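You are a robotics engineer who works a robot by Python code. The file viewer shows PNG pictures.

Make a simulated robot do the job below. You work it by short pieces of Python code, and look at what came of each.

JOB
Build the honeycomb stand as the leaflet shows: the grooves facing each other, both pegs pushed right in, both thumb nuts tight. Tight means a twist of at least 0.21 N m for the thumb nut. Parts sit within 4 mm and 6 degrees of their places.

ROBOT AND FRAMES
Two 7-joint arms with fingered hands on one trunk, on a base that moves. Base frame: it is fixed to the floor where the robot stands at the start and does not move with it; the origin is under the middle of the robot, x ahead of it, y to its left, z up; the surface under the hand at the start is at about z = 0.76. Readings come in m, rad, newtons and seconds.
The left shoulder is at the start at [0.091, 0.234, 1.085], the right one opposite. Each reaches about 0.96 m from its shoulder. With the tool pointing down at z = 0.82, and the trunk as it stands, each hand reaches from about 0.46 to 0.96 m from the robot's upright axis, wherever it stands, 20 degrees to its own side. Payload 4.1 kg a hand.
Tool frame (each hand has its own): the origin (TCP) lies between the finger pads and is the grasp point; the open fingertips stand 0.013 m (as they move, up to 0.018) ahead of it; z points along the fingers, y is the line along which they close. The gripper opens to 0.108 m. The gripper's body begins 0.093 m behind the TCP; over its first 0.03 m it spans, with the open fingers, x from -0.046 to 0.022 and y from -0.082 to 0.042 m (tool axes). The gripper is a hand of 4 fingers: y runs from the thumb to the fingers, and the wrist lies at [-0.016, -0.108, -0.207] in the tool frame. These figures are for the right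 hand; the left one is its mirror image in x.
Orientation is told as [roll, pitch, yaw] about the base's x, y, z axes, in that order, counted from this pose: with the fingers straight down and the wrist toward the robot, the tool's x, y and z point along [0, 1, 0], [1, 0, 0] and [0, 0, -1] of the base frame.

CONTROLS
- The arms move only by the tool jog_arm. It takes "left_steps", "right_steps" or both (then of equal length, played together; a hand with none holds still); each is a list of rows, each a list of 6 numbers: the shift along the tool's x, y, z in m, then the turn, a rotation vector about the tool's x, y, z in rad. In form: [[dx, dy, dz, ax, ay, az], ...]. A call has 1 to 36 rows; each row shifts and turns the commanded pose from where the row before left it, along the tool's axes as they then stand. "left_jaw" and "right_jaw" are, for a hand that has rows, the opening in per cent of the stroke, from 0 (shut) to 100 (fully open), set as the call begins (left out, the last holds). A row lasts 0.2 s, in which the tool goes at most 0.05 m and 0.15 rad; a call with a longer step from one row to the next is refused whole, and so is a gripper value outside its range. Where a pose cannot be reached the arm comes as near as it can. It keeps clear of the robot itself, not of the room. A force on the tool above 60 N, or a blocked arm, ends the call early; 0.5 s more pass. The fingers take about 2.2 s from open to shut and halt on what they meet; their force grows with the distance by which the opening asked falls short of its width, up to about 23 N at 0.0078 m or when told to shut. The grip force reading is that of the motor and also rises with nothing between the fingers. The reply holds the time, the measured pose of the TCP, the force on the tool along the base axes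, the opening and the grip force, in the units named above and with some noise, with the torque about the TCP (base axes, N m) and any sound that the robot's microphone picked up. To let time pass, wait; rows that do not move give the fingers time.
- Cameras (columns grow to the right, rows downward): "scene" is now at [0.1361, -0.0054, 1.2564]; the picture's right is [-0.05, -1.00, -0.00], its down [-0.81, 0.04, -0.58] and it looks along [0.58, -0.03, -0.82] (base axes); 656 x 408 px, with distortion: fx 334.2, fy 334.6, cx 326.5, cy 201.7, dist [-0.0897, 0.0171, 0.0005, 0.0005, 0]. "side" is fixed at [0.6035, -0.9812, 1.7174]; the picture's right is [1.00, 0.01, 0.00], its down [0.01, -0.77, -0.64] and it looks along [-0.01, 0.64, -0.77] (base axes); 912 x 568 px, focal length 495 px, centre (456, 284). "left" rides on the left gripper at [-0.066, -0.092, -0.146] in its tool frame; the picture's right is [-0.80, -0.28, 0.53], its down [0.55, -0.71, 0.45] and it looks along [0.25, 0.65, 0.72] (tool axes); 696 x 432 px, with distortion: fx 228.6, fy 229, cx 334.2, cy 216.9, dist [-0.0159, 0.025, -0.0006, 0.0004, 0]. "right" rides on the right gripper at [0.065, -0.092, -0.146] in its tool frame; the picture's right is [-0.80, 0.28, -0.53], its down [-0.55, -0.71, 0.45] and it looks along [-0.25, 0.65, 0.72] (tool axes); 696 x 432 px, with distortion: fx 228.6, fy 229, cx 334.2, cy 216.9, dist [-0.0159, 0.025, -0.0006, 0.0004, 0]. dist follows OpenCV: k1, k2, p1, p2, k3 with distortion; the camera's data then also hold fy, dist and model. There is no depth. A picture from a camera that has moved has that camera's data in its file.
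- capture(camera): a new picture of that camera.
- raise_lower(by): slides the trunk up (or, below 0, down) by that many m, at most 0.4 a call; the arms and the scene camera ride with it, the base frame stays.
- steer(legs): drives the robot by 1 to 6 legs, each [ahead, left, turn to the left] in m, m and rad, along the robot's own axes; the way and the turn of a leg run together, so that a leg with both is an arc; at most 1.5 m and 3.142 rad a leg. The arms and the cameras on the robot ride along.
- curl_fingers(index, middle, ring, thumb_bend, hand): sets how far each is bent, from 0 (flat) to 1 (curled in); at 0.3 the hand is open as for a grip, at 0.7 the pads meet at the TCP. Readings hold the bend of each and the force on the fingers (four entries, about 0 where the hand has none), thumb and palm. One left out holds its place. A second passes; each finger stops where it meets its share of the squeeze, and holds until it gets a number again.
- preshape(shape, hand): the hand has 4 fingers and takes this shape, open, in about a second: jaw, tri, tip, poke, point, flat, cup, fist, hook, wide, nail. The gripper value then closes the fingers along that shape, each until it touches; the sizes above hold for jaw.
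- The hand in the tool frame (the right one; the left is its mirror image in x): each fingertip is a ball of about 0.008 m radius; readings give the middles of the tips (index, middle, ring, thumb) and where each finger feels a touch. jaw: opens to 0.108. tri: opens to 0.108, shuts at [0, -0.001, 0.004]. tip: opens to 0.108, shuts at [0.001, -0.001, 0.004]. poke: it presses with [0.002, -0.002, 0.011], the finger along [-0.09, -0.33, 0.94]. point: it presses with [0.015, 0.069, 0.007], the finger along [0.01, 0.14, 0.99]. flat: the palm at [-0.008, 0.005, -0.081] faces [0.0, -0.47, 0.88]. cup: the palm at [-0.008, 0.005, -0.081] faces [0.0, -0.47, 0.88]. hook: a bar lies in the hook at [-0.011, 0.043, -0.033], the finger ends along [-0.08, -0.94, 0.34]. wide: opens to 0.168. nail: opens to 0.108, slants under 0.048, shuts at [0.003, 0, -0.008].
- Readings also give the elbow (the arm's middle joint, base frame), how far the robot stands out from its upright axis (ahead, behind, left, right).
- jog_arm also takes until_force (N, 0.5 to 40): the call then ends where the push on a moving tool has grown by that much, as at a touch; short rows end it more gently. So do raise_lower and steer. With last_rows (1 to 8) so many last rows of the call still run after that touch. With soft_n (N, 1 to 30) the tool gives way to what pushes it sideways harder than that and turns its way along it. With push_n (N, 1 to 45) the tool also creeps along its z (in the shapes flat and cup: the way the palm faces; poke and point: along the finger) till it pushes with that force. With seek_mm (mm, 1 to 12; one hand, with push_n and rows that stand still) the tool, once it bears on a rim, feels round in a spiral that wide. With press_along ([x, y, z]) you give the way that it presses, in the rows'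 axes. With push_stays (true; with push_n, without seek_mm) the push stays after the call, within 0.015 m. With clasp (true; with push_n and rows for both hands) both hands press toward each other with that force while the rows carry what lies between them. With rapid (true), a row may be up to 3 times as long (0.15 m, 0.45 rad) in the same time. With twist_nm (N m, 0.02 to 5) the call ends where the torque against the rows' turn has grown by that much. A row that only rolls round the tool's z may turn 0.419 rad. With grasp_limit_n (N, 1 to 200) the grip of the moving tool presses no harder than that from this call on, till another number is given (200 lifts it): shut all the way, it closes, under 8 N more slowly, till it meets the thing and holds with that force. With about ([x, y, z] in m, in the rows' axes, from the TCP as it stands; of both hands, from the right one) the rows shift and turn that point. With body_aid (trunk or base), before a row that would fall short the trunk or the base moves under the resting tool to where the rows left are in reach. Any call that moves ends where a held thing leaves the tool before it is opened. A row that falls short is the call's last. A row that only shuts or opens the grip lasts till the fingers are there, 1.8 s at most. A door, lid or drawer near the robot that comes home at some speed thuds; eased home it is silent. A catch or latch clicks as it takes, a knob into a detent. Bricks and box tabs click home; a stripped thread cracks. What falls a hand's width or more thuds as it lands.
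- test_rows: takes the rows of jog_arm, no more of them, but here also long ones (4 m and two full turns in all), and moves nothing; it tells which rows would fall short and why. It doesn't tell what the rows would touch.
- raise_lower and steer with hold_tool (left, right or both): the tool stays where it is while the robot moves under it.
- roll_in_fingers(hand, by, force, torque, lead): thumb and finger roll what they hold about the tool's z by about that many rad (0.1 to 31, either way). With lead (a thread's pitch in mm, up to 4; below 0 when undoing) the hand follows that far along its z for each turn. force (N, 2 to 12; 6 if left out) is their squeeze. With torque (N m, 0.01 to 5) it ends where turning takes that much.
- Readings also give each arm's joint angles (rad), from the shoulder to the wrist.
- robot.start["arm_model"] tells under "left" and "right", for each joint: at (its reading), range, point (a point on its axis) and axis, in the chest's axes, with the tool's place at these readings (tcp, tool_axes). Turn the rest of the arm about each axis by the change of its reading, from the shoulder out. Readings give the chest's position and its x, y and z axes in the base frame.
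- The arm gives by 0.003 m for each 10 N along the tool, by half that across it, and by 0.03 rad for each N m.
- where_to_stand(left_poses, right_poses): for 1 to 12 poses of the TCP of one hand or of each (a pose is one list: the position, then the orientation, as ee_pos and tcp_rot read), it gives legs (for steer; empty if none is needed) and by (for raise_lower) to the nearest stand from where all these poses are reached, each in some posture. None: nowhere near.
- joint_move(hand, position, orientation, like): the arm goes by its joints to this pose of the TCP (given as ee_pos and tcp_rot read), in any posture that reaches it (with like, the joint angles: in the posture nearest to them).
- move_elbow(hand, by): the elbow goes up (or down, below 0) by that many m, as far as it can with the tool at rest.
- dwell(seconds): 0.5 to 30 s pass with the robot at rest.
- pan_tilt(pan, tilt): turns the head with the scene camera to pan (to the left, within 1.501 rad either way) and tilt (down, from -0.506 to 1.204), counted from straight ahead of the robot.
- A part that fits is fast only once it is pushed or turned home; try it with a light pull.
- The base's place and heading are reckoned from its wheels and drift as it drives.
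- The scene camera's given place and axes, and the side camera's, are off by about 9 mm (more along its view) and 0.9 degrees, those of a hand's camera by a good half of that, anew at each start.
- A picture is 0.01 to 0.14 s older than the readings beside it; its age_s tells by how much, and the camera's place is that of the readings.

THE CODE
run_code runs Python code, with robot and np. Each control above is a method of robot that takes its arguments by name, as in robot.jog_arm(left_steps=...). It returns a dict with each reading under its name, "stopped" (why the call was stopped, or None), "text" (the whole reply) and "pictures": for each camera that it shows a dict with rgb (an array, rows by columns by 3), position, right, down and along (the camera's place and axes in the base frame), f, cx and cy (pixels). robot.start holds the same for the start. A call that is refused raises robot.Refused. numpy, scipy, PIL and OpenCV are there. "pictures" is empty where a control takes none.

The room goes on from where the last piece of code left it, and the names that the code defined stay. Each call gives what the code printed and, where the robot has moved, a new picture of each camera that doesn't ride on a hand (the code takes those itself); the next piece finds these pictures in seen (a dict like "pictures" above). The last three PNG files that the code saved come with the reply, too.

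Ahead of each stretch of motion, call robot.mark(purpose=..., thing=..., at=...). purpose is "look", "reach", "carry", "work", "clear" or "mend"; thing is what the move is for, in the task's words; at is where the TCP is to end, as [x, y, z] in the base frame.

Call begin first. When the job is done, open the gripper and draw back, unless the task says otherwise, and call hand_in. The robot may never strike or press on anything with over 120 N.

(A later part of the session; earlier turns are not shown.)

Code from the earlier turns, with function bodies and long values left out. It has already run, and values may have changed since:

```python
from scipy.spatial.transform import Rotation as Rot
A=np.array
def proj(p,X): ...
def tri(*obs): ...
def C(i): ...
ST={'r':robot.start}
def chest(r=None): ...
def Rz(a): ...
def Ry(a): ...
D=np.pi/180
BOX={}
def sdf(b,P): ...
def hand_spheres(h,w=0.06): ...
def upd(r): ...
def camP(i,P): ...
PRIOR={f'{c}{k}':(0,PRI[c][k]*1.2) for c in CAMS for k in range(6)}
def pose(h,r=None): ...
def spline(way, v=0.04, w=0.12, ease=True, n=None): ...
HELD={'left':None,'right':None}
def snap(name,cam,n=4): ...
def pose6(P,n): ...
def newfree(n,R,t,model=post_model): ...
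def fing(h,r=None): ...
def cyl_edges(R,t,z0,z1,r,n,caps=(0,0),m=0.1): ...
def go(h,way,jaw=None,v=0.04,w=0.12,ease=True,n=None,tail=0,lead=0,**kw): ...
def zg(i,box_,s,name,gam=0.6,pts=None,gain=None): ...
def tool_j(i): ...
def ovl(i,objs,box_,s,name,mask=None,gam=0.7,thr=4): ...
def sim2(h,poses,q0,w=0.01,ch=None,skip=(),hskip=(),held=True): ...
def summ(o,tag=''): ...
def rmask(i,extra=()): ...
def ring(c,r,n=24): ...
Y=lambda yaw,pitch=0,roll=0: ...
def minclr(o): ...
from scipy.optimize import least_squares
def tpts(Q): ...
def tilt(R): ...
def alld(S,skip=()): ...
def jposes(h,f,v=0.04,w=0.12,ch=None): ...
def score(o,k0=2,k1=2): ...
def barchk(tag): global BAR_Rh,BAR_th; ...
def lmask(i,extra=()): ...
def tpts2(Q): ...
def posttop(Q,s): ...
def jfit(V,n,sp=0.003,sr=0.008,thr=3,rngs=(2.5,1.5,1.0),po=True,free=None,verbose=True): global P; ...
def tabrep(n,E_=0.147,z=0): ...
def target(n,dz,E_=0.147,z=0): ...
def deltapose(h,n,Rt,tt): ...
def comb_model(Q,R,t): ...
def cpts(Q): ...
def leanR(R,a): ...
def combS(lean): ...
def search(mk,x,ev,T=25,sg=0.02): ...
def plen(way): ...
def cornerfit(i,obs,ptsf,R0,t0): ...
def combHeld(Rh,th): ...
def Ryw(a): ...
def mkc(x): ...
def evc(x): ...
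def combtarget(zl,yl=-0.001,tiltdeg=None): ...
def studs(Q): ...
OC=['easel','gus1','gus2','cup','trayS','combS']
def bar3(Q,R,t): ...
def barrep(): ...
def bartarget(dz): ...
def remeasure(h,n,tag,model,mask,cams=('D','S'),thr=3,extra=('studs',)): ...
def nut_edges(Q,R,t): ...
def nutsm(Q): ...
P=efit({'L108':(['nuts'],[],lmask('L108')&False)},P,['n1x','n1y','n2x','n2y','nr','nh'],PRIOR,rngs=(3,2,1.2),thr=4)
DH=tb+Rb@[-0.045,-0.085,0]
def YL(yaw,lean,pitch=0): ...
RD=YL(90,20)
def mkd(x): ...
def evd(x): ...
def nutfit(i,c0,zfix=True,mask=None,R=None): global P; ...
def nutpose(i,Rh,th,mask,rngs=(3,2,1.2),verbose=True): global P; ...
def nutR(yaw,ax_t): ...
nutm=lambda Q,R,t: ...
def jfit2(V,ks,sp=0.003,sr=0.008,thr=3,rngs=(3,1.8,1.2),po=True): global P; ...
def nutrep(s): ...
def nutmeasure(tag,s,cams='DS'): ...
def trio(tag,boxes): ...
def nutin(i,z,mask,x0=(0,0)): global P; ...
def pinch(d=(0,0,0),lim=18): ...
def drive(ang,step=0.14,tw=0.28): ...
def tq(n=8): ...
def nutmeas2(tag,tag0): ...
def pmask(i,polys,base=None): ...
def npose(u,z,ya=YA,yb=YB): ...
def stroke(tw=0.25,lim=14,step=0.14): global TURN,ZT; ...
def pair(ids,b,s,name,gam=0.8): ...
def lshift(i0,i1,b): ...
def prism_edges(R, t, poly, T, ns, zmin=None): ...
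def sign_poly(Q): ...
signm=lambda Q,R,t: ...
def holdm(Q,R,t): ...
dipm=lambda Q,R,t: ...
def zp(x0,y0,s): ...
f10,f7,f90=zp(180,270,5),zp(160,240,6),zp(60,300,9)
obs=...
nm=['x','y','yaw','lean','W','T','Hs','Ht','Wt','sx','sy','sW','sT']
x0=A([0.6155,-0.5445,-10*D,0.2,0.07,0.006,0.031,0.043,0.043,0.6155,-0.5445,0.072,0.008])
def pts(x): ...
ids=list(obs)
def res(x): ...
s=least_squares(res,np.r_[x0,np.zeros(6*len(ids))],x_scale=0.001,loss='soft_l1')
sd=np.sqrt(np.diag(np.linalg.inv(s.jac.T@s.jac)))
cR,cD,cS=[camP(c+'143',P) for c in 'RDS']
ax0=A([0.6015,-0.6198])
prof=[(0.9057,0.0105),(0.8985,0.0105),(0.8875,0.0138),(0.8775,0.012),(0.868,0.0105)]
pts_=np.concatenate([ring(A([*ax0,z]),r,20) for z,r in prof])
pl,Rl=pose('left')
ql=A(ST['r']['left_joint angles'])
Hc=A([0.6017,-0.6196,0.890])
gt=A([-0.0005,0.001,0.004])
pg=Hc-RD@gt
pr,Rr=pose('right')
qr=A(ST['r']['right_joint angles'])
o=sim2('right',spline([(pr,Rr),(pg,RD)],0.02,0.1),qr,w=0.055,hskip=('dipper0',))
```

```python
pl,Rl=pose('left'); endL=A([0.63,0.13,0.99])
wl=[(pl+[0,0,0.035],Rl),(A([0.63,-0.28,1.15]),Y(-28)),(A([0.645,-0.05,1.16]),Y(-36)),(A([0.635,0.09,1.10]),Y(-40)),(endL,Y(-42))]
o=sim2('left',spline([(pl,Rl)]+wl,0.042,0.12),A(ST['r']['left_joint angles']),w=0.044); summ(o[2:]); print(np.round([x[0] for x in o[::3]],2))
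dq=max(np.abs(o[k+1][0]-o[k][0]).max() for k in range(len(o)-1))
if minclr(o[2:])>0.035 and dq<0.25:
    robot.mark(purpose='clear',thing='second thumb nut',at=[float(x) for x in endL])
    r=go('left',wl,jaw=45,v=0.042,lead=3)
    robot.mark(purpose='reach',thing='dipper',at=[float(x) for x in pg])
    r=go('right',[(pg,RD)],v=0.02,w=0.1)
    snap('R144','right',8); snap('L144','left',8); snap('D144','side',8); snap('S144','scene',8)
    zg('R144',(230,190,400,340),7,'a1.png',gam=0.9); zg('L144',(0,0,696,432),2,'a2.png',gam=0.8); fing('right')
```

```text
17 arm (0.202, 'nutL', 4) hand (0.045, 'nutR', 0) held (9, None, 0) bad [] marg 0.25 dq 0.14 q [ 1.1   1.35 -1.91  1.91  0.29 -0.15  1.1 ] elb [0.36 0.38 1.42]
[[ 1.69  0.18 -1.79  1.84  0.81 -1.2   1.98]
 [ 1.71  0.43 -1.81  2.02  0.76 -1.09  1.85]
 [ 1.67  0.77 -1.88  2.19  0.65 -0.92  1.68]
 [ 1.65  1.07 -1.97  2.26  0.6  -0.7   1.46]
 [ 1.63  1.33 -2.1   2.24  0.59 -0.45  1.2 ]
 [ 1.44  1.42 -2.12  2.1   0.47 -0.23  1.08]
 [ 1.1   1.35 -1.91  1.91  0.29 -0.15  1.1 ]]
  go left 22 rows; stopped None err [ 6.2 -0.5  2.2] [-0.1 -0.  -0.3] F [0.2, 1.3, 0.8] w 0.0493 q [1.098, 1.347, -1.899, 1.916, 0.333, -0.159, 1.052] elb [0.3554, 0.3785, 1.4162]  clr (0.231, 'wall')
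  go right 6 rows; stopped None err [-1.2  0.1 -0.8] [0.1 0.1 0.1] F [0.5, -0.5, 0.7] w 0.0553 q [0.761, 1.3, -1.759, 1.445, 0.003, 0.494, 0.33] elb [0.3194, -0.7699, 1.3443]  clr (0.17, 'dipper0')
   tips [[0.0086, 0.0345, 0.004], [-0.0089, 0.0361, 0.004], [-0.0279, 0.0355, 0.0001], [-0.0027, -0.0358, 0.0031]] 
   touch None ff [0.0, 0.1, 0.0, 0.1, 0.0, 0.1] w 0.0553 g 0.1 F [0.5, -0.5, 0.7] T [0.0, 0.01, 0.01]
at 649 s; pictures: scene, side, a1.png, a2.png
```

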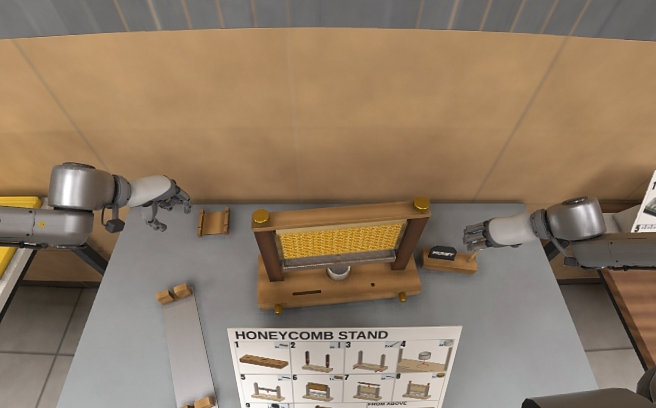

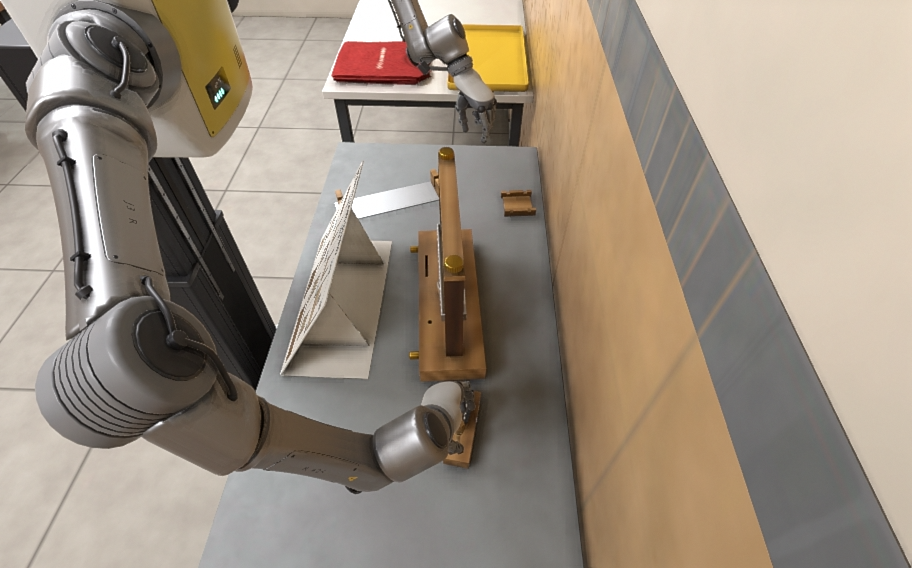

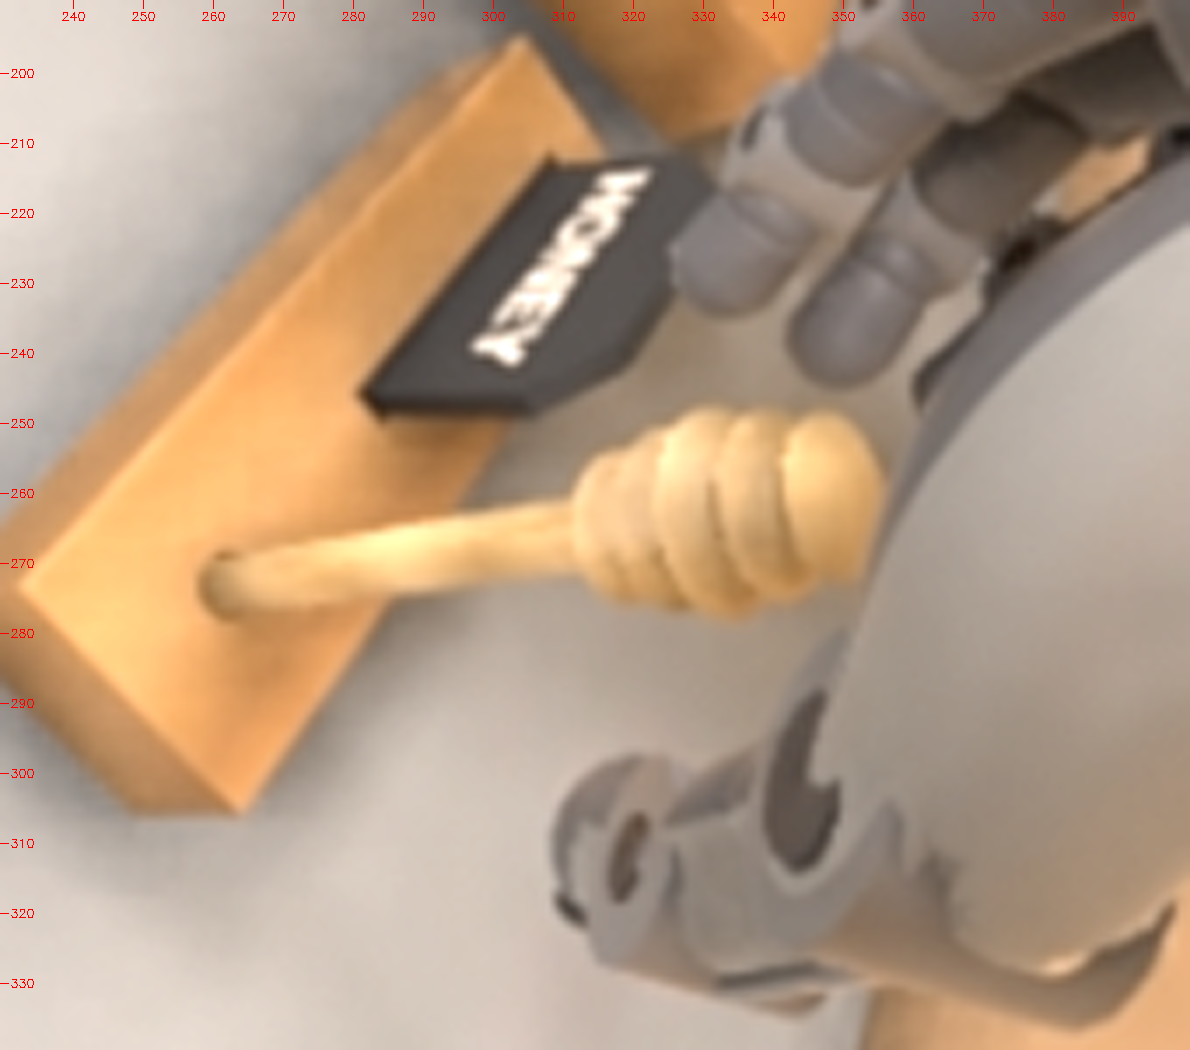

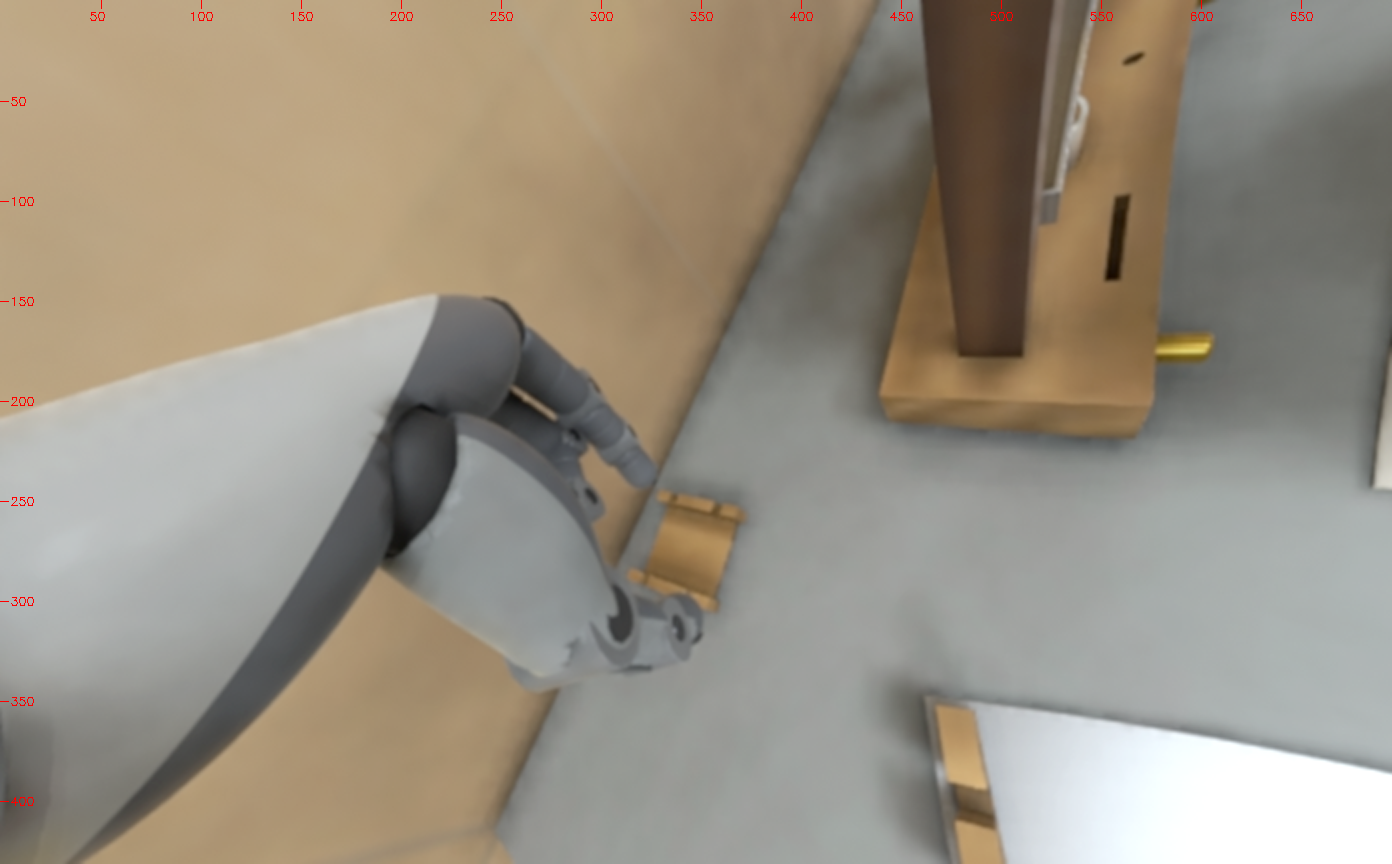

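```python
for k in range(6): P[f'jR144_{k}']=P[f'jR143_{k}']
mR4=rmask('R144',extra=[[(310,245),(360,245),(360,282),(310,282)],[(278,208),(332,208),(332,252),(278,252)]])
jfit2({'R144':(['hold','based','PoL','PoR'],OC,mR4)},[],po=False,sp=0.002,sr=0.005)
c4=camP('R144',P)
X,e=tri((c4,(333.2,263.0)),(cR,(294.7,279.7)),(cD,(457.6,426.4))); print('head',X,e)
Xh,e=tri((c4,(262.3,273.2)),(cR,(244.6,285)),(cD,(457.3,448.3))); print('hole',Xh,e)
pj,Rj=tool_j('R144'); print('head in tool',np.round(Rj.T@(X-pj)*1e3,1),'tool',pj,pose('right')[0])
tips=A(ST['r']['right_fingertips']); 
zg('R144',(290,200,380,330),8,'a1.png',gam=0.9,pts=np.r_[proj(c4,tips@Rj.T+pj),proj(c4,ring(X,0.013)),proj(c4,pj+Rj@gt)])
```

```text
{'R144': (491, 0.19)}

{'R144': [0.8, 0.3, 1.2, 5.2, -2.0, 1.4]}
head [ 0.6015 -0.6202  0.891 ] [array([-0.5, -0.8]), array([0.4, 0.6]), array([-0.,  0.])]
hole [ 0.6022 -0.6199  0.7908] [array([ 0.3, -0.2]), array([-0.4,  0.2]), array([ 0. , -0.1])]
head in tool [-1.6  1.2  2.7] tool [ 0.5991 -0.6214  0.893 ] [ 0.5987 -0.6205  0.8928]
at 649 s; pictures: a1.png
```

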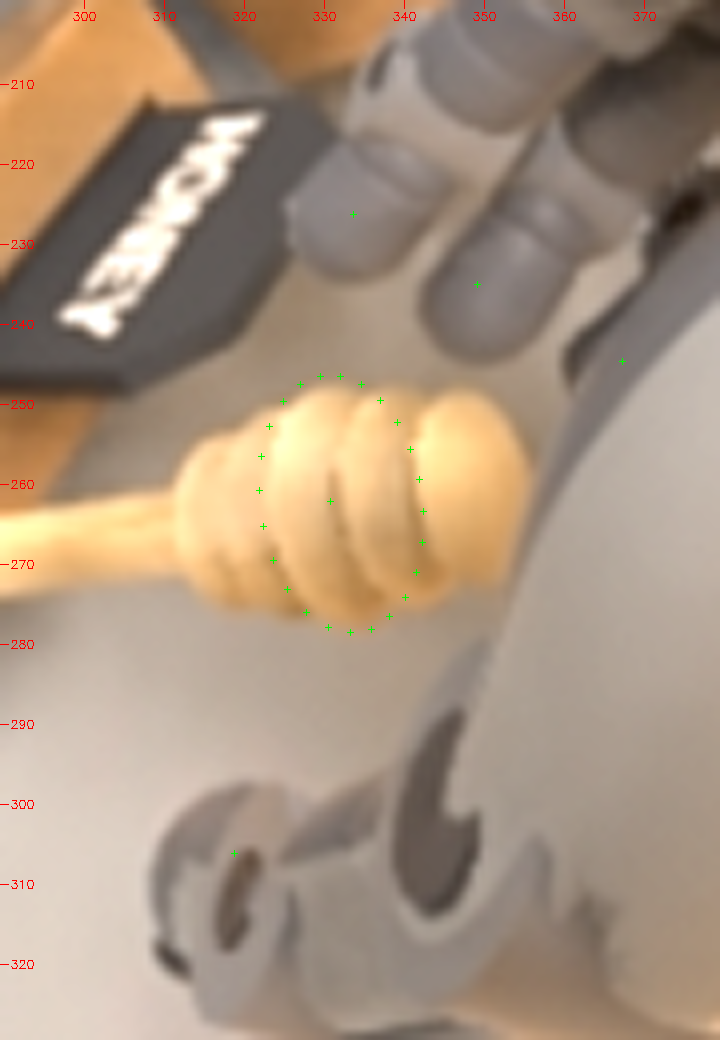

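```python
r=upd(robot.jog_arm(right_steps=[[-0.001,0,-0.001,0,0,0]]+[[0]*6]*7,right_jaw=0,grasp_limit_n=8)); print(r['stopped'],r['time'],r.get('sound'),r['right_ee_pos']); fing('right')
snap('R145','right',8)
pair(['R144','R145'],(240,200,380,330),5,'a1.png',gam=1.0)
```

```text
None 651.0 None [0.5995, -0.6214, 0.8949]
   tips [[0.0092, 0.0134, 0.0036], [-0.0088, 0.014, 0.0038], [-0.0274, 0.0081, -0.0001], [-0.001, -0.0219, 0.0034]] 
   touch [[0.0055, 0.0075, 0.0044], [-0.0058, 0.0084, 0.0056], None, [0.0003, -0.0143, 0.0043]] ff [2.5, 2.3, 0.0, 0.1, 4.6, 0.0] w 0.0173 g 5.3 F [0.13, 0.12, -0.03] T [0.01, -0.01, 0.02]
at 651 s; pictures: scene, side, a1.png
```

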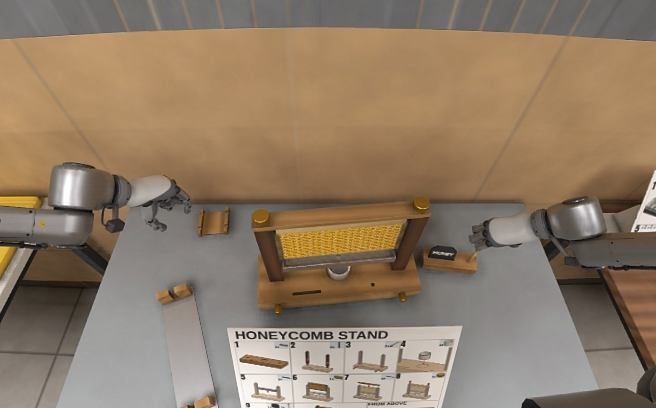

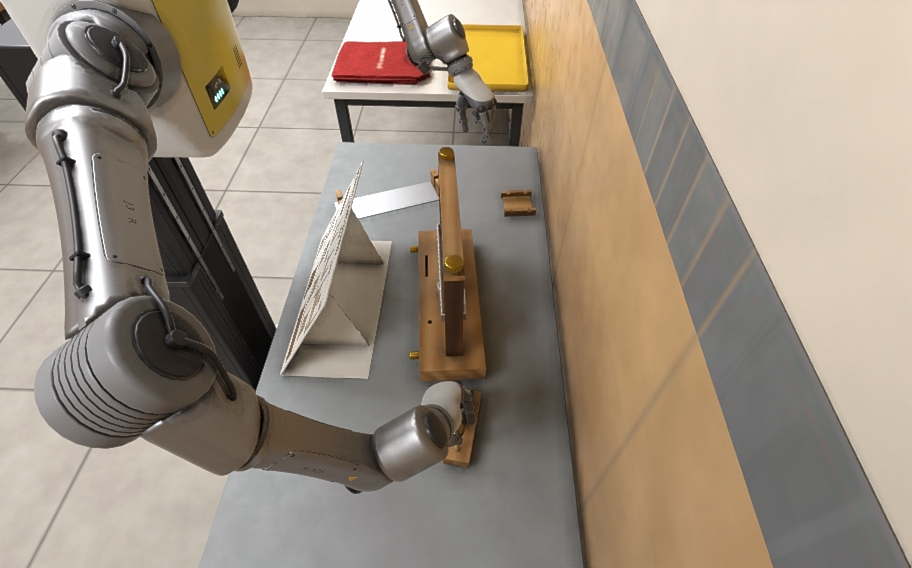

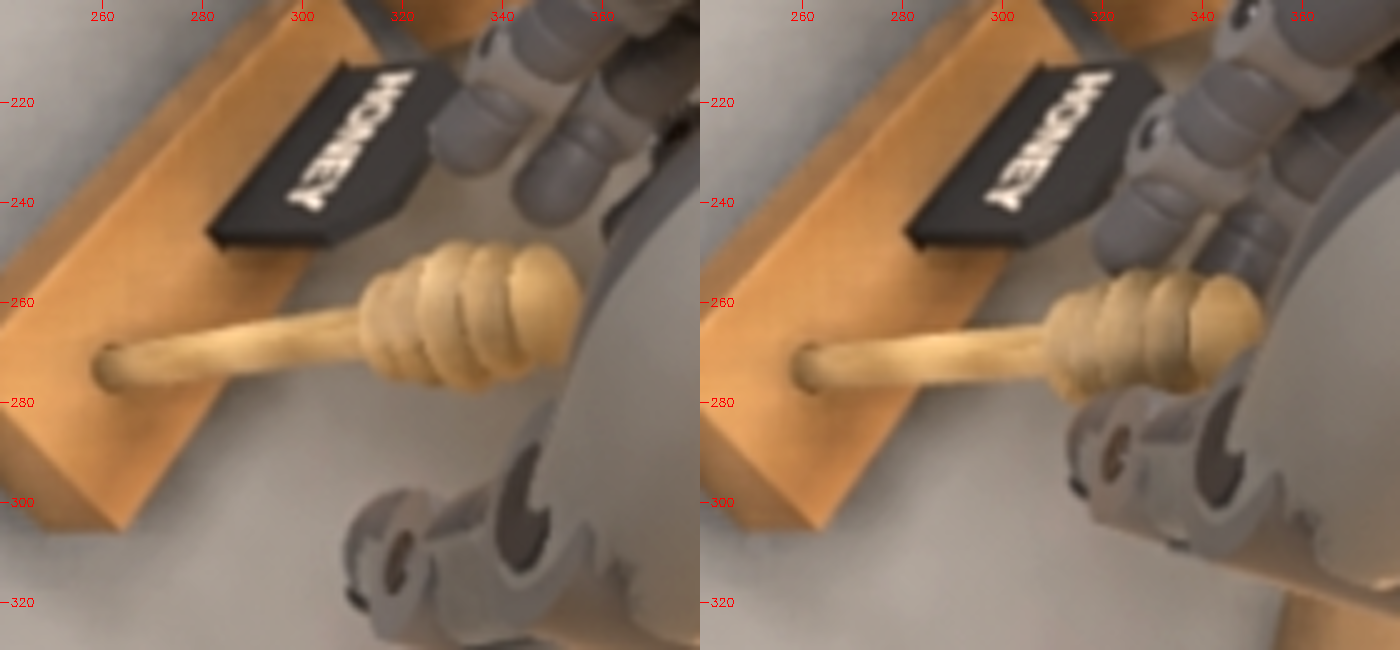

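```python
pr,Rr=pose('right'); qr=A(ST['r']['right_joint angles']); hc=A([0.0,-0.002,0.0045])
dn=RD.T@A([0.02,0.045,-1.0]); dn/=np.linalg.norm(dn)
HELD['right']=A([[*(hc+dn*s),0.004] for s in np.linspace(0.02,0.128,8)]+[[*hc,0.013]])
BOX['sign0']=(A([0.621,-0.544,0.811]),A([0.004,0.036,0.025]),Rz(-9.9*D)@Ry(12.8*D))
dip0=BOX.pop('dipper0')
def upright(R,dn):
    a=-(R@dn); v=np.cross(a,[0,0,1]); return Rot.from_rotvec(v/np.linalg.norm(v)*np.arcsin(np.linalg.norm(v))).as_matrix()@R
for yaw in (93.8,85,75,65):
    Re=upright(YL(yaw,20),dn); ph=DH+[0,0,0.131+0.014]-Re@hc
    way=[(pr+[-0.0007,-0.0016,0.035],Rr),(A([0.575,-0.60,0.965]),Rr),(A([0.52,-0.47,0.975]),upright(YL((90+yaw)/2,20),dn)),(ph+[-0.008,-0.02,0.008],Re),(ph,Re),(ph-[0,0,0.04],Re)]
    o=sim2('right',spline([(pr,Rr)]+way,0.03,0.1),qr,w=0.02,hskip=('holder','base','table')); summ(o,str(yaw)); print(np.round([x[0] for x in o[::3]],2))
```

```text
93.8 16 arm (0.048, 'nutR', 15) hand (0.005, 'combS', 13) held (0.014, 'trayS', 15) bad [] marg 0.40 dq 0.11 q [ 1.05  1.01 -2.02  1.98 -0.18 -0.26  0.71] elb [ 0.43 -0.69  1.34]
[[ 0.78  1.32 -1.77  1.46 -0.01  0.5   0.35]
 [ 0.87  1.46 -1.81  1.71 -0.09  0.4   0.45]
 [ 0.93  1.46 -1.9   1.96 -0.19  0.15  0.55]
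 [ 1.08  1.32 -2.04  2.08 -0.22 -0.08  0.65]
 [ 1.15  1.12 -2.09  2.11 -0.16 -0.26  0.71]
 [ 1.05  1.01 -2.02  1.98 -0.18 -0.26  0.71]]
85 16 arm (0.055, 'easel', 15) hand (0.002, 'combS', 13) held (0.014, 'trayS', 15) bad [] marg 0.35 dq 0.11 q [ 0.97  1.01 -1.94  2.03 -0.14 -0.41  0.73] elb [ 0.41 -0.7   1.32]
[[ 0.78  1.32 -1.77  1.46 -0.01  0.5   0.35]
 [ 0.86  1.46 -1.81  1.72 -0.09  0.39  0.45]
 [ 0.9   1.47 -1.87  1.98 -0.16  0.1   0.55]
 [ 1.01  1.33 -1.98  2.13 -0.16 -0.18  0.65]
 [ 1.06  1.13 -1.99  2.16 -0.1  -0.42  0.71]
 [ 0.97  1.01 -1.94  2.03 -0.14 -0.41  0.73]]
75 16 arm (0.042, 'easel', 15) hand (-0.001, 'combS', 13) held (0.014, 'trayS', 15) bad [] marg 0.30 dq 0.12 q [ 0.87  1.   -1.84  2.07 -0.11 -0.58  0.76] elb [ 0.4  -0.7   1.29]
[[ 0.78  1.32 -1.77  1.46 -0.01  0.5   0.35]
 [ 0.86  1.46 -1.81  1.72 -0.08  0.39  0.45]
 [ 0.87  1.47 -1.83  2.01 -0.13  0.05  0.55]
 [ 0.93  1.34 -1.89  2.17 -0.12 -0.3   0.65]
 [ 0.94  1.12 -1.87  2.21 -0.06 -0.6   0.75]
 [ 0.87  1.   -1.84  2.07 -0.11 -0.58  0.76]]
65 16 arm (0.033, 'easel', 15) hand (-0.007, 'combS', 13) held (0.014, 'trayS', 15) bad [] marg 0.26 dq 0.14 q [ 0.78  0.98 -1.74  2.1  -0.09 -0.75  0.82] elb [ 0.38 -0.7   1.27]
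[[ 0.78  1.32 -1.77  1.46 -0.01  0.5   0.35]
 [ 0.86  1.47 -1.8   1.72 -0.08  0.39  0.45]
 [ 0.82  1.48 -1.79  2.03 -0.1  -0.01  0.55]
 [ 0.83  1.33 -1.79  2.21 -0.09 -0.41  0.67]
 [ 0.83  1.09 -1.75  2.25 -0.05 -0.78  0.8 ]
 [ 0.78  0.98 -1.74  2.1  -0.09 -0.75  0.82]]
at 651 s; pictures: none, as the robot has not moved
```

```python
for k in ['combS','trayS','barS','postR','cup']: print(k,BOX[k][0],BOX[k][1])
Hs=hand_spheres('right',0.017)
for yaw in (85,93.8,100,106,112,120):
    Re=upright(YL(yaw,20),dn); ph=DH+[0,0,0.131+0.010]-Re@hc
    S=Hs.copy(); S[:,:3]=S[:,:3]@Re.T+ph
    d=np.min([sdf(BOX[n],S[:,:3])-S[:,3] for n in ('combS','trayS','barS','postR','nutR')],axis=0); k=np.argsort(d)[:4]
    print(yaw,[(np.round(Hs[j,:3],3).tolist(),round(d[j],3)) for j in k])
    way=[(pr+[-0.0007,-0.0016,0.035],Rr),(A([0.575,-0.60,0.965]),Rr),(A([0.51,-0.47,0.975]),upright(YL((90+yaw)/2,20),dn)),(ph+[-0.012,-0.02,0.008],Re),(ph,Re),(ph-[0,0,0.04],Re)]
    o=sim2('right',spline([(pr,Rr)]+way,0.03,0.1),qr,w=0.017,hskip=('holder','base','table')); summ(o,'     ')
```

```text
combS [ 0.5804 -0.25    0.983 ] [0.012 0.14  0.072]
trayS [ 0.5804 -0.25    0.892 ] [0.026 0.136 0.011]
barS [ 0.5814 -0.25    1.067 ] [0.018 0.18  0.006]
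postR [ 0.5911 -0.4096  0.936 ] [0.018 0.018 0.125]
cup [ 0.5802 -0.25    0.823 ] [0.029 0.029 0.018]
85 [([-0.028, 0.016, 0.0], np.float64(0.002)), ([-0.029, 0.025, -0.013], np.float64(0.004)), ([-0.03, 0.033, -0.027], np.float64(0.005)), ([-0.031, 0.041, -0.04], np.float64(0.007))]
      16 arm (0.051, 'easel', 15) hand (0.002, 'combS', 13) held (0.013, 'trayS', 15) bad [] marg 0.34 dq 0.11 q [ 0.95  1.01 -1.92  2.02 -0.12 -0.41  0.7 ] elb [ 0.41 -0.7   1.31]
93.8 [([-0.028, 0.016, 0.0], np.float64(0.005)), ([-0.029, 0.025, -0.013], np.float64(0.008)), ([-0.03, 0.033, -0.027], np.float64(0.01)), ([-0.031, 0.041, -0.04], np.float64(0.013))]
      16 arm (0.046, 'nutR', 15) hand (0.005, 'combS', 13) held (0.013, 'trayS', 15) bad [] marg 0.39 dq 0.11 q [ 1.03  1.01 -2.01  1.97 -0.17 -0.26  0.69] elb [ 0.43 -0.69  1.33]
100 [([-0.028, 0.016, 0.0], np.float64(0.007)), ([-0.029, 0.025, -0.013], np.float64(0.011)), ([-0.03, 0.033, -0.027], np.float64(0.015)), ([-0.031, 0.041, -0.04], np.float64(0.018))]
      16 arm (0.037, 'nutR', 15) hand (0.007, 'combS', 13) held (0.013, 'trayS', 15) bad [] marg 0.43 dq 0.11 q [ 1.08  1.   -2.06  1.93 -0.21 -0.15  0.68] elb [ 0.44 -0.69  1.34]
106 [([-0.028, 0.016, 0.0], np.float64(0.01)), ([-0.029, 0.025, -0.013], np.float64(0.014)), ([-0.013, -0.03, -0.115], np.float64(0.018)), ([-0.03, 0.033, -0.027], np.float64(0.019))]
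      16 arm (0.029, 'nutR', 15) hand (0.01, 'combS', 13) held (0.013, 'trayS', 15) bad [] marg 0.40 dq 0.11 q [ 1.12  0.99 -2.09  1.89 -0.26 -0.05  0.68] elb [ 0.44 -0.68  1.35]
112 [([-0.028, 0.016, 0.0], np.float64(0.012)), ([-0.014, -0.05, -0.13], np.float64(0.014)), ([-0.013, -0.03, -0.115], np.float64(0.015)), ([-0.016, -0.075, -0.163], np.float64(0.017))]
      16 arm (0.02, 'nutR', 15) hand (0.007, 'barS', 15) held (0.013, 'trayS', 15) bad [] marg 0.39 dq 0.11 q [ 1.15  0.97 -2.11  1.85 -0.32  0.05  0.68] elb [ 0.45 -0.68  1.36]
120 [([-0.014, -0.05, -0.13], np.float64(0.007)), ([-0.016, -0.075, -0.163], np.float64(0.008)), ([-0.013, -0.03, -0.115], np.float64(0.011)), ([-0.028, 0.016, 0.0], np.float64(0.016))]
      16 arm (0.01, 'nutR', 15) hand (-0.004, 'barS', 15) held (0.013, 'trayS', 15) bad [] marg 0.39 dq 0.11 q [ 1.18  0.96 -2.12  1.79 -0.39  0.18  0.66] elb [ 0.46 -0.67  1.36]
at 651 s; pictures: none, as the robot has not moved
```

```python
pr,Rr=pose('right'); Re=upright(YL(97,20),dn); ph=DH+[-0.004,0,0.131+0.008]-Re@hc
robot.mark(purpose='carry',thing='dipper',at=[float(x) for x in ph+[0.004,0,-0.035]])
way=[(pr+[-0.0007,-0.0016,0.036],Rr),(A([0.578,-0.605,0.965]),Rr),(A([0.513,-0.47,0.972]),upright(YL(93,20),dn)),(ph+[-0.010,-0.022,0.008],Re),(ph,Re)]
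o=sim2('right',spline([(pr,Rr)]+way,0.026,0.1),A(ST['r']['right_joint angles']),w=0.017,hskip=('holder','table')); summ(o)
r=go('right',way,v=0.026,w=0.1,tail=1); fing('right')
for c,n in zip('RLDS',('right','left','side','scene')): snap(c+'146',n,8)
zg('R146',(190,190,390,340),6,'a1.png',gam=0.9)
trio('146',[('L',(520,0,620,60),6),('D',(405,255,465,335),7),('S',(350,230,410,305),8)])
```

```text
17 arm (0.067, 'nutR', 16) hand (0.01, 'combS', 16) held (0.007, 'base', 16) bad [] marg 0.41 dq 0.10 q [ 1.16  1.05 -2.09  2.06 -0.15 -0.23  0.69] elb [ 0.44 -0.7   1.37]
  go right 18 rows; stopped None err [-0.7  0.3 -1.3] [-0.   0.2 -0.1] F [-0.1, 0.4, -0.4] w 0.0155 q [1.162, 1.052, -2.096, 2.068, -0.162, -0.243, 0.7] elb [0.4365, -0.6984, 1.374]  clr (0.071, 'nutR')
   tips [[0.0092, 0.0134, 0.0036], [-0.0107, 0.0128, 0.0045], [-0.0274, 0.0081, -0.0001], [-0.001, -0.0219, 0.0034]] 
   touch [[0.0051, 0.0085, 0.0052], [-0.0073, 0.0074, 0.0053], None, [0.0001, -0.0138, 0.004]] ff [2.8, 1.6, 0.0, 0.0, 3.9, 0.1] w 0.0155 g 5.3 F [-0.1, 0.4, -0.4] T [-0.01, 0.01, -0.03]
at 656 s; pictures: scene, side, a1.png, a.png, b.png
```

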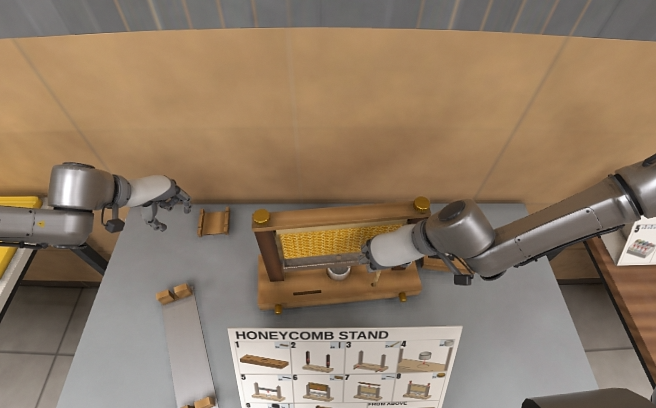

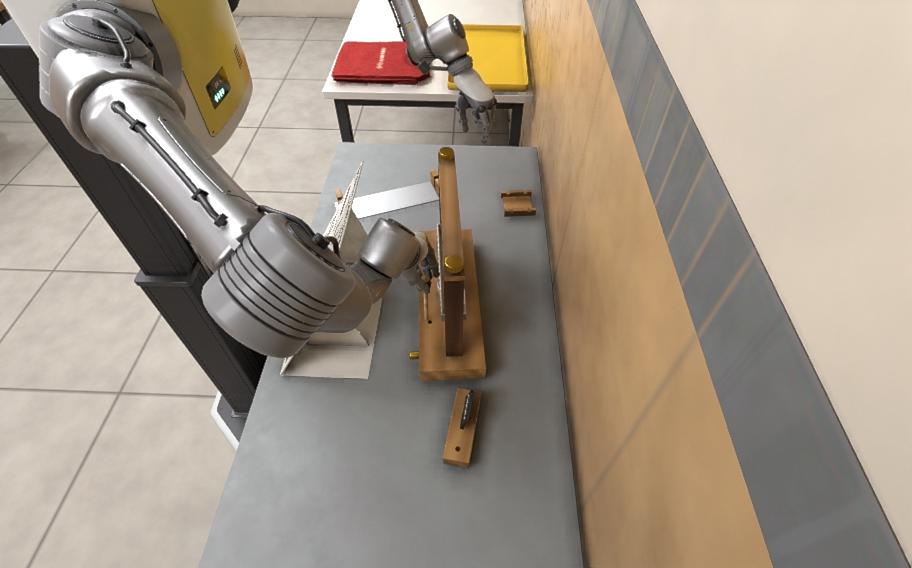

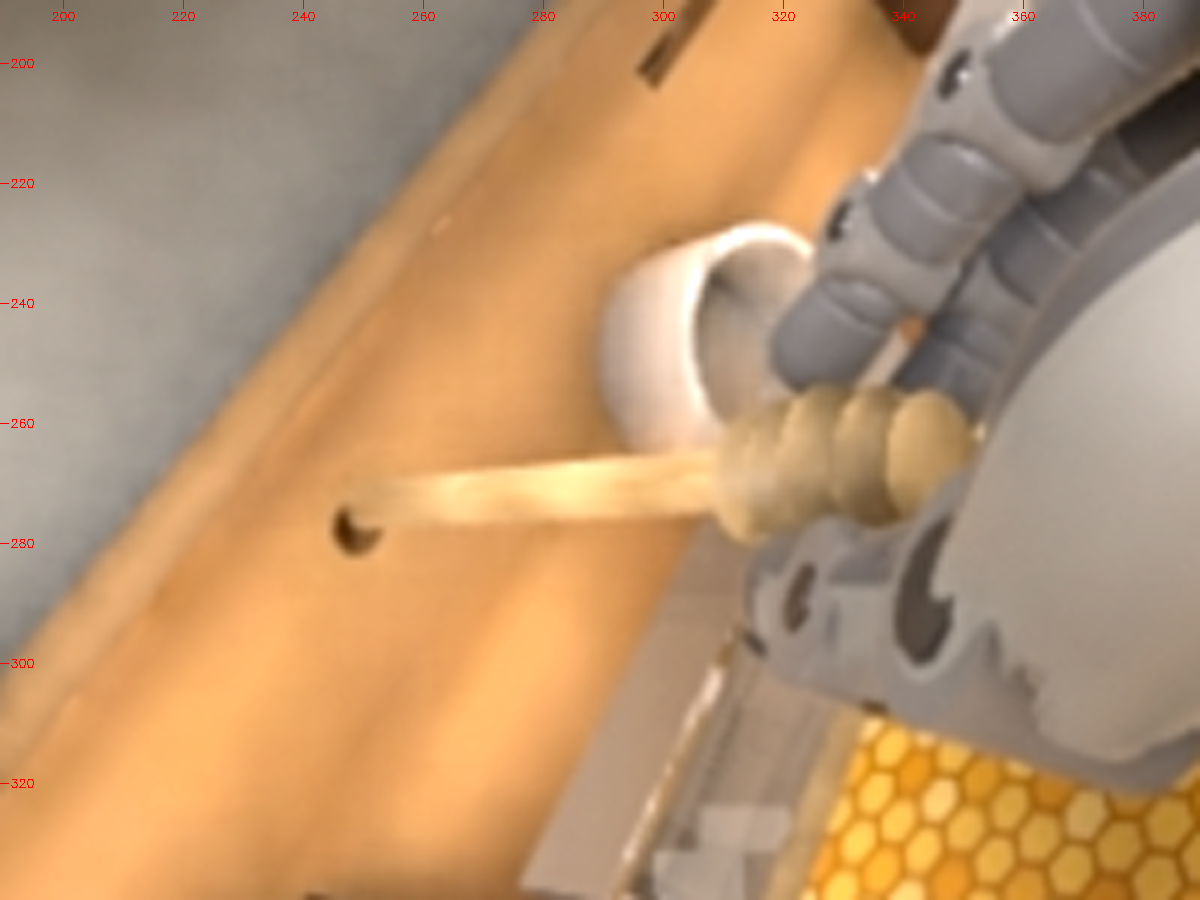

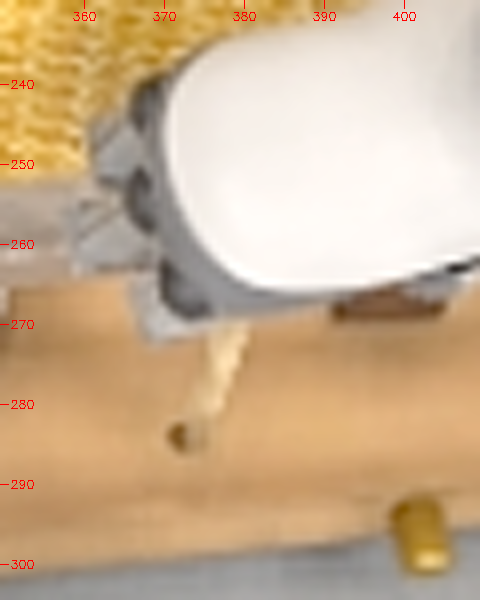

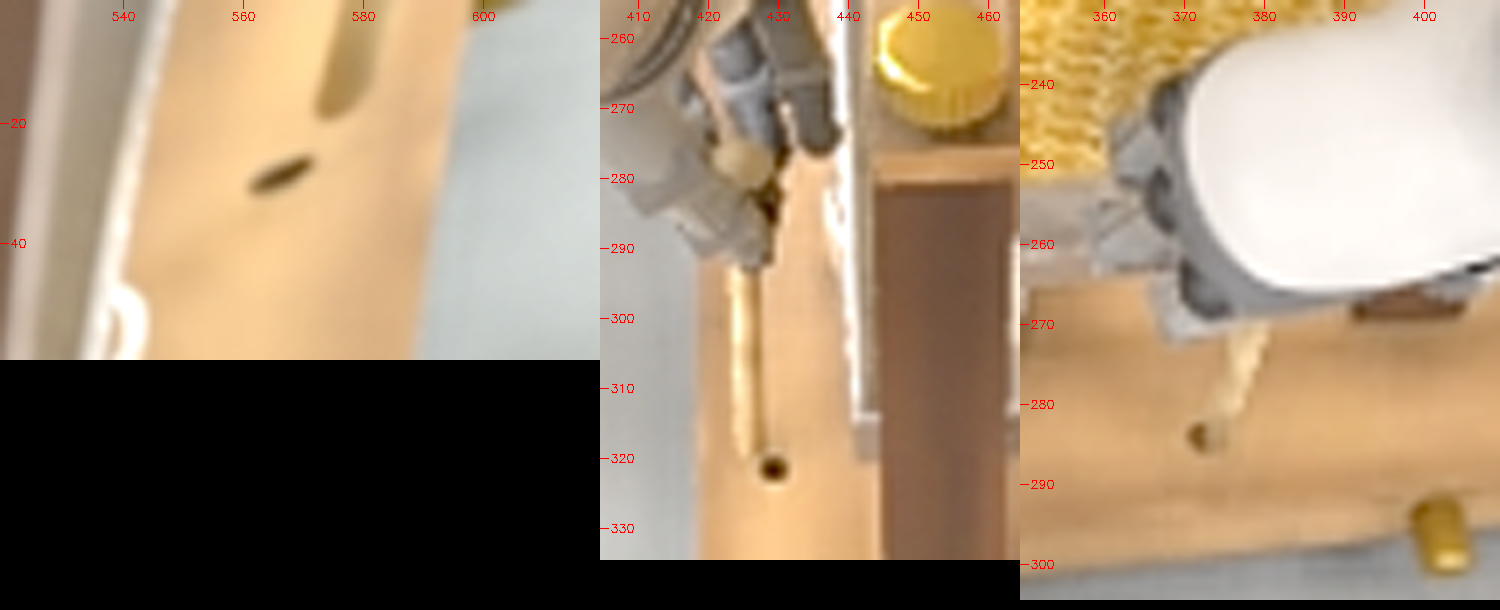

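```python
P['dr']=0.004; PRIOR['dr']=(0.004,0.0003)
dipm=lambda Q,R,t:(cyl_edges(R,t,0.0,0.095,Q['dr'],24,caps=(16,0),m=0.03),[])
def dipmeas(tag,tag0=None,init=None):
    global P
    for c in 'RLDS':
        for k in range(6): P[f'j{c}{tag}_{k}']=P.get(f'j{c}{tag0}_{k}',0.) if tag0 else 0.
    OBb=['based','PoL','PoR']
    V0={'R'+tag:(OBb,OC,rmask('R'+tag)),'L'+tag:(OBb,OC,lmask('L'+tag)),'D'+tag:(OBb,OC),'S'+tag:(OBb,OC)}
    jfit2(V0,[],po=False,rngs=(3,1.5))
    return [camP(c+tag,P) for c in 'RLDS']
cams=dipmeas('146')
Xh,e=tri(*zip(cams,[(249,277.5),(566.3,28.6),(429.2,321.4),(372.5,284)])); print('hole',Xh,e,DH)
Xt,e=tri(*zip(cams,[(251.7,273.3),(576.8,16.3),(426,318.5),(374.7,283.5)])); print('tip',Xt,e)
pj,Rj=tool_j('R146'); Xc=pj+Rj@hc; print('head',Xc,np.linalg.norm(Xc-Xt))
a=(Xc-Xt)/np.linalg.norm(Xc-Xt); v=np.cross([0,0,1],a)
ksD=newfree('dip',Rot.from_rotvec(v).as_matrix(),Xt,dipm)
OBd=['dip','based','PoL','PoR']
V={'R146':(OBd,OC,rmask('R146',extra=[[(306,240),(360,240),(360,290),(306,290)]])),'L146':(OBd,OC,lmask('L146')),'D146':(OBd,OC,pmask('D146',[[(400,250),(440,250),(440,294),(400,294)]])),'S146':(OBd,OC,pmask('S146',[[(350,230),(420,230),(420,268),(350,273)]]))}
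jfit2(V,ksD[:5]+['dr'],po=False,rngs=(2,1.3,1.0),thr=2)
R,t=pose6(P,'dip'); print('tip',t,'axis',R[:,2],'tip-hole',np.round((t-Xh)*1e3,1))
ovl('R146',OBd,(230,245,330,305),12,'a1.png',mask=V['R146'][2]); ovl('L146',OBd,(540,0,610,50),14,'a2.png'); ovl('D146',OBd,(410,285,450,330),16,'a3.png',mask=V['D146'][2])
```

```text
{'R146': (303, 0.22), 'L146': (253, 0.17), 'D146': (325, 0.13), 'S146': (339, 0.17)}

{'R146': [-4.1, 0.9, -0.3, 8.7, 7.8, -0.1], 'L146': [0.8, -1.6, 1.2, 2.2, -0.8, -2.9], 'D146': [5.9, -3.1, -3.8, -2.2, -5.1, -1.0], 'S146': [-4.0, -1.3, 0.6, -0.9, 3.8, -3.1]}
hole [ 0.5358 -0.3385  0.8116] [array([ 0.8, -0.7]), array([ 0.3, -0. ]), array([0.2, 0.3]), array([0.2, 0.1])] [ 0.5362 -0.3381  0.811 ]
tip [ 0.5297 -0.3397  0.825 ] [array([-0.2,  0.4]), array([-0.3, -1.2]), array([0.4, 0.1]), array([-0.5,  0.8])]
head [ 0.5299 -0.3404  0.9472] 0.12216955782766256
{'R146': (388, 0.2), 'L146': (267, 0.16), 'D146': (402, 0.14), 'S146': (380, 0.18)}
dip_x=0.5293(0.1) dip_y=-0.3395(0.1) dip_z=0.8229(0.3) dip_a=0.0128(3.1) dip_b=0.0198(2.9) dr=0.0044(0.0)
{'R146': [-4.6, 1.2, 0.4, 9.7, 8.5, 0.1], 'L146': [0.7, -2.1, 1.2, 1.3, -0.6, -2.0], 'D146': [5.9, -2.9, -3.8, -2.1, -5.1, -1.4], 'S146': [-2.3, 1.5, -1.6, 2.8, 2.4, -2.1]}
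tip [ 0.5293 -0.3395  0.8229] axis [ 0.0214 -0.0179  0.9996] tip-hole [-6.5 -1.  11.3]
at 656 s; pictures: a1.png, a2.png, a3.png
```

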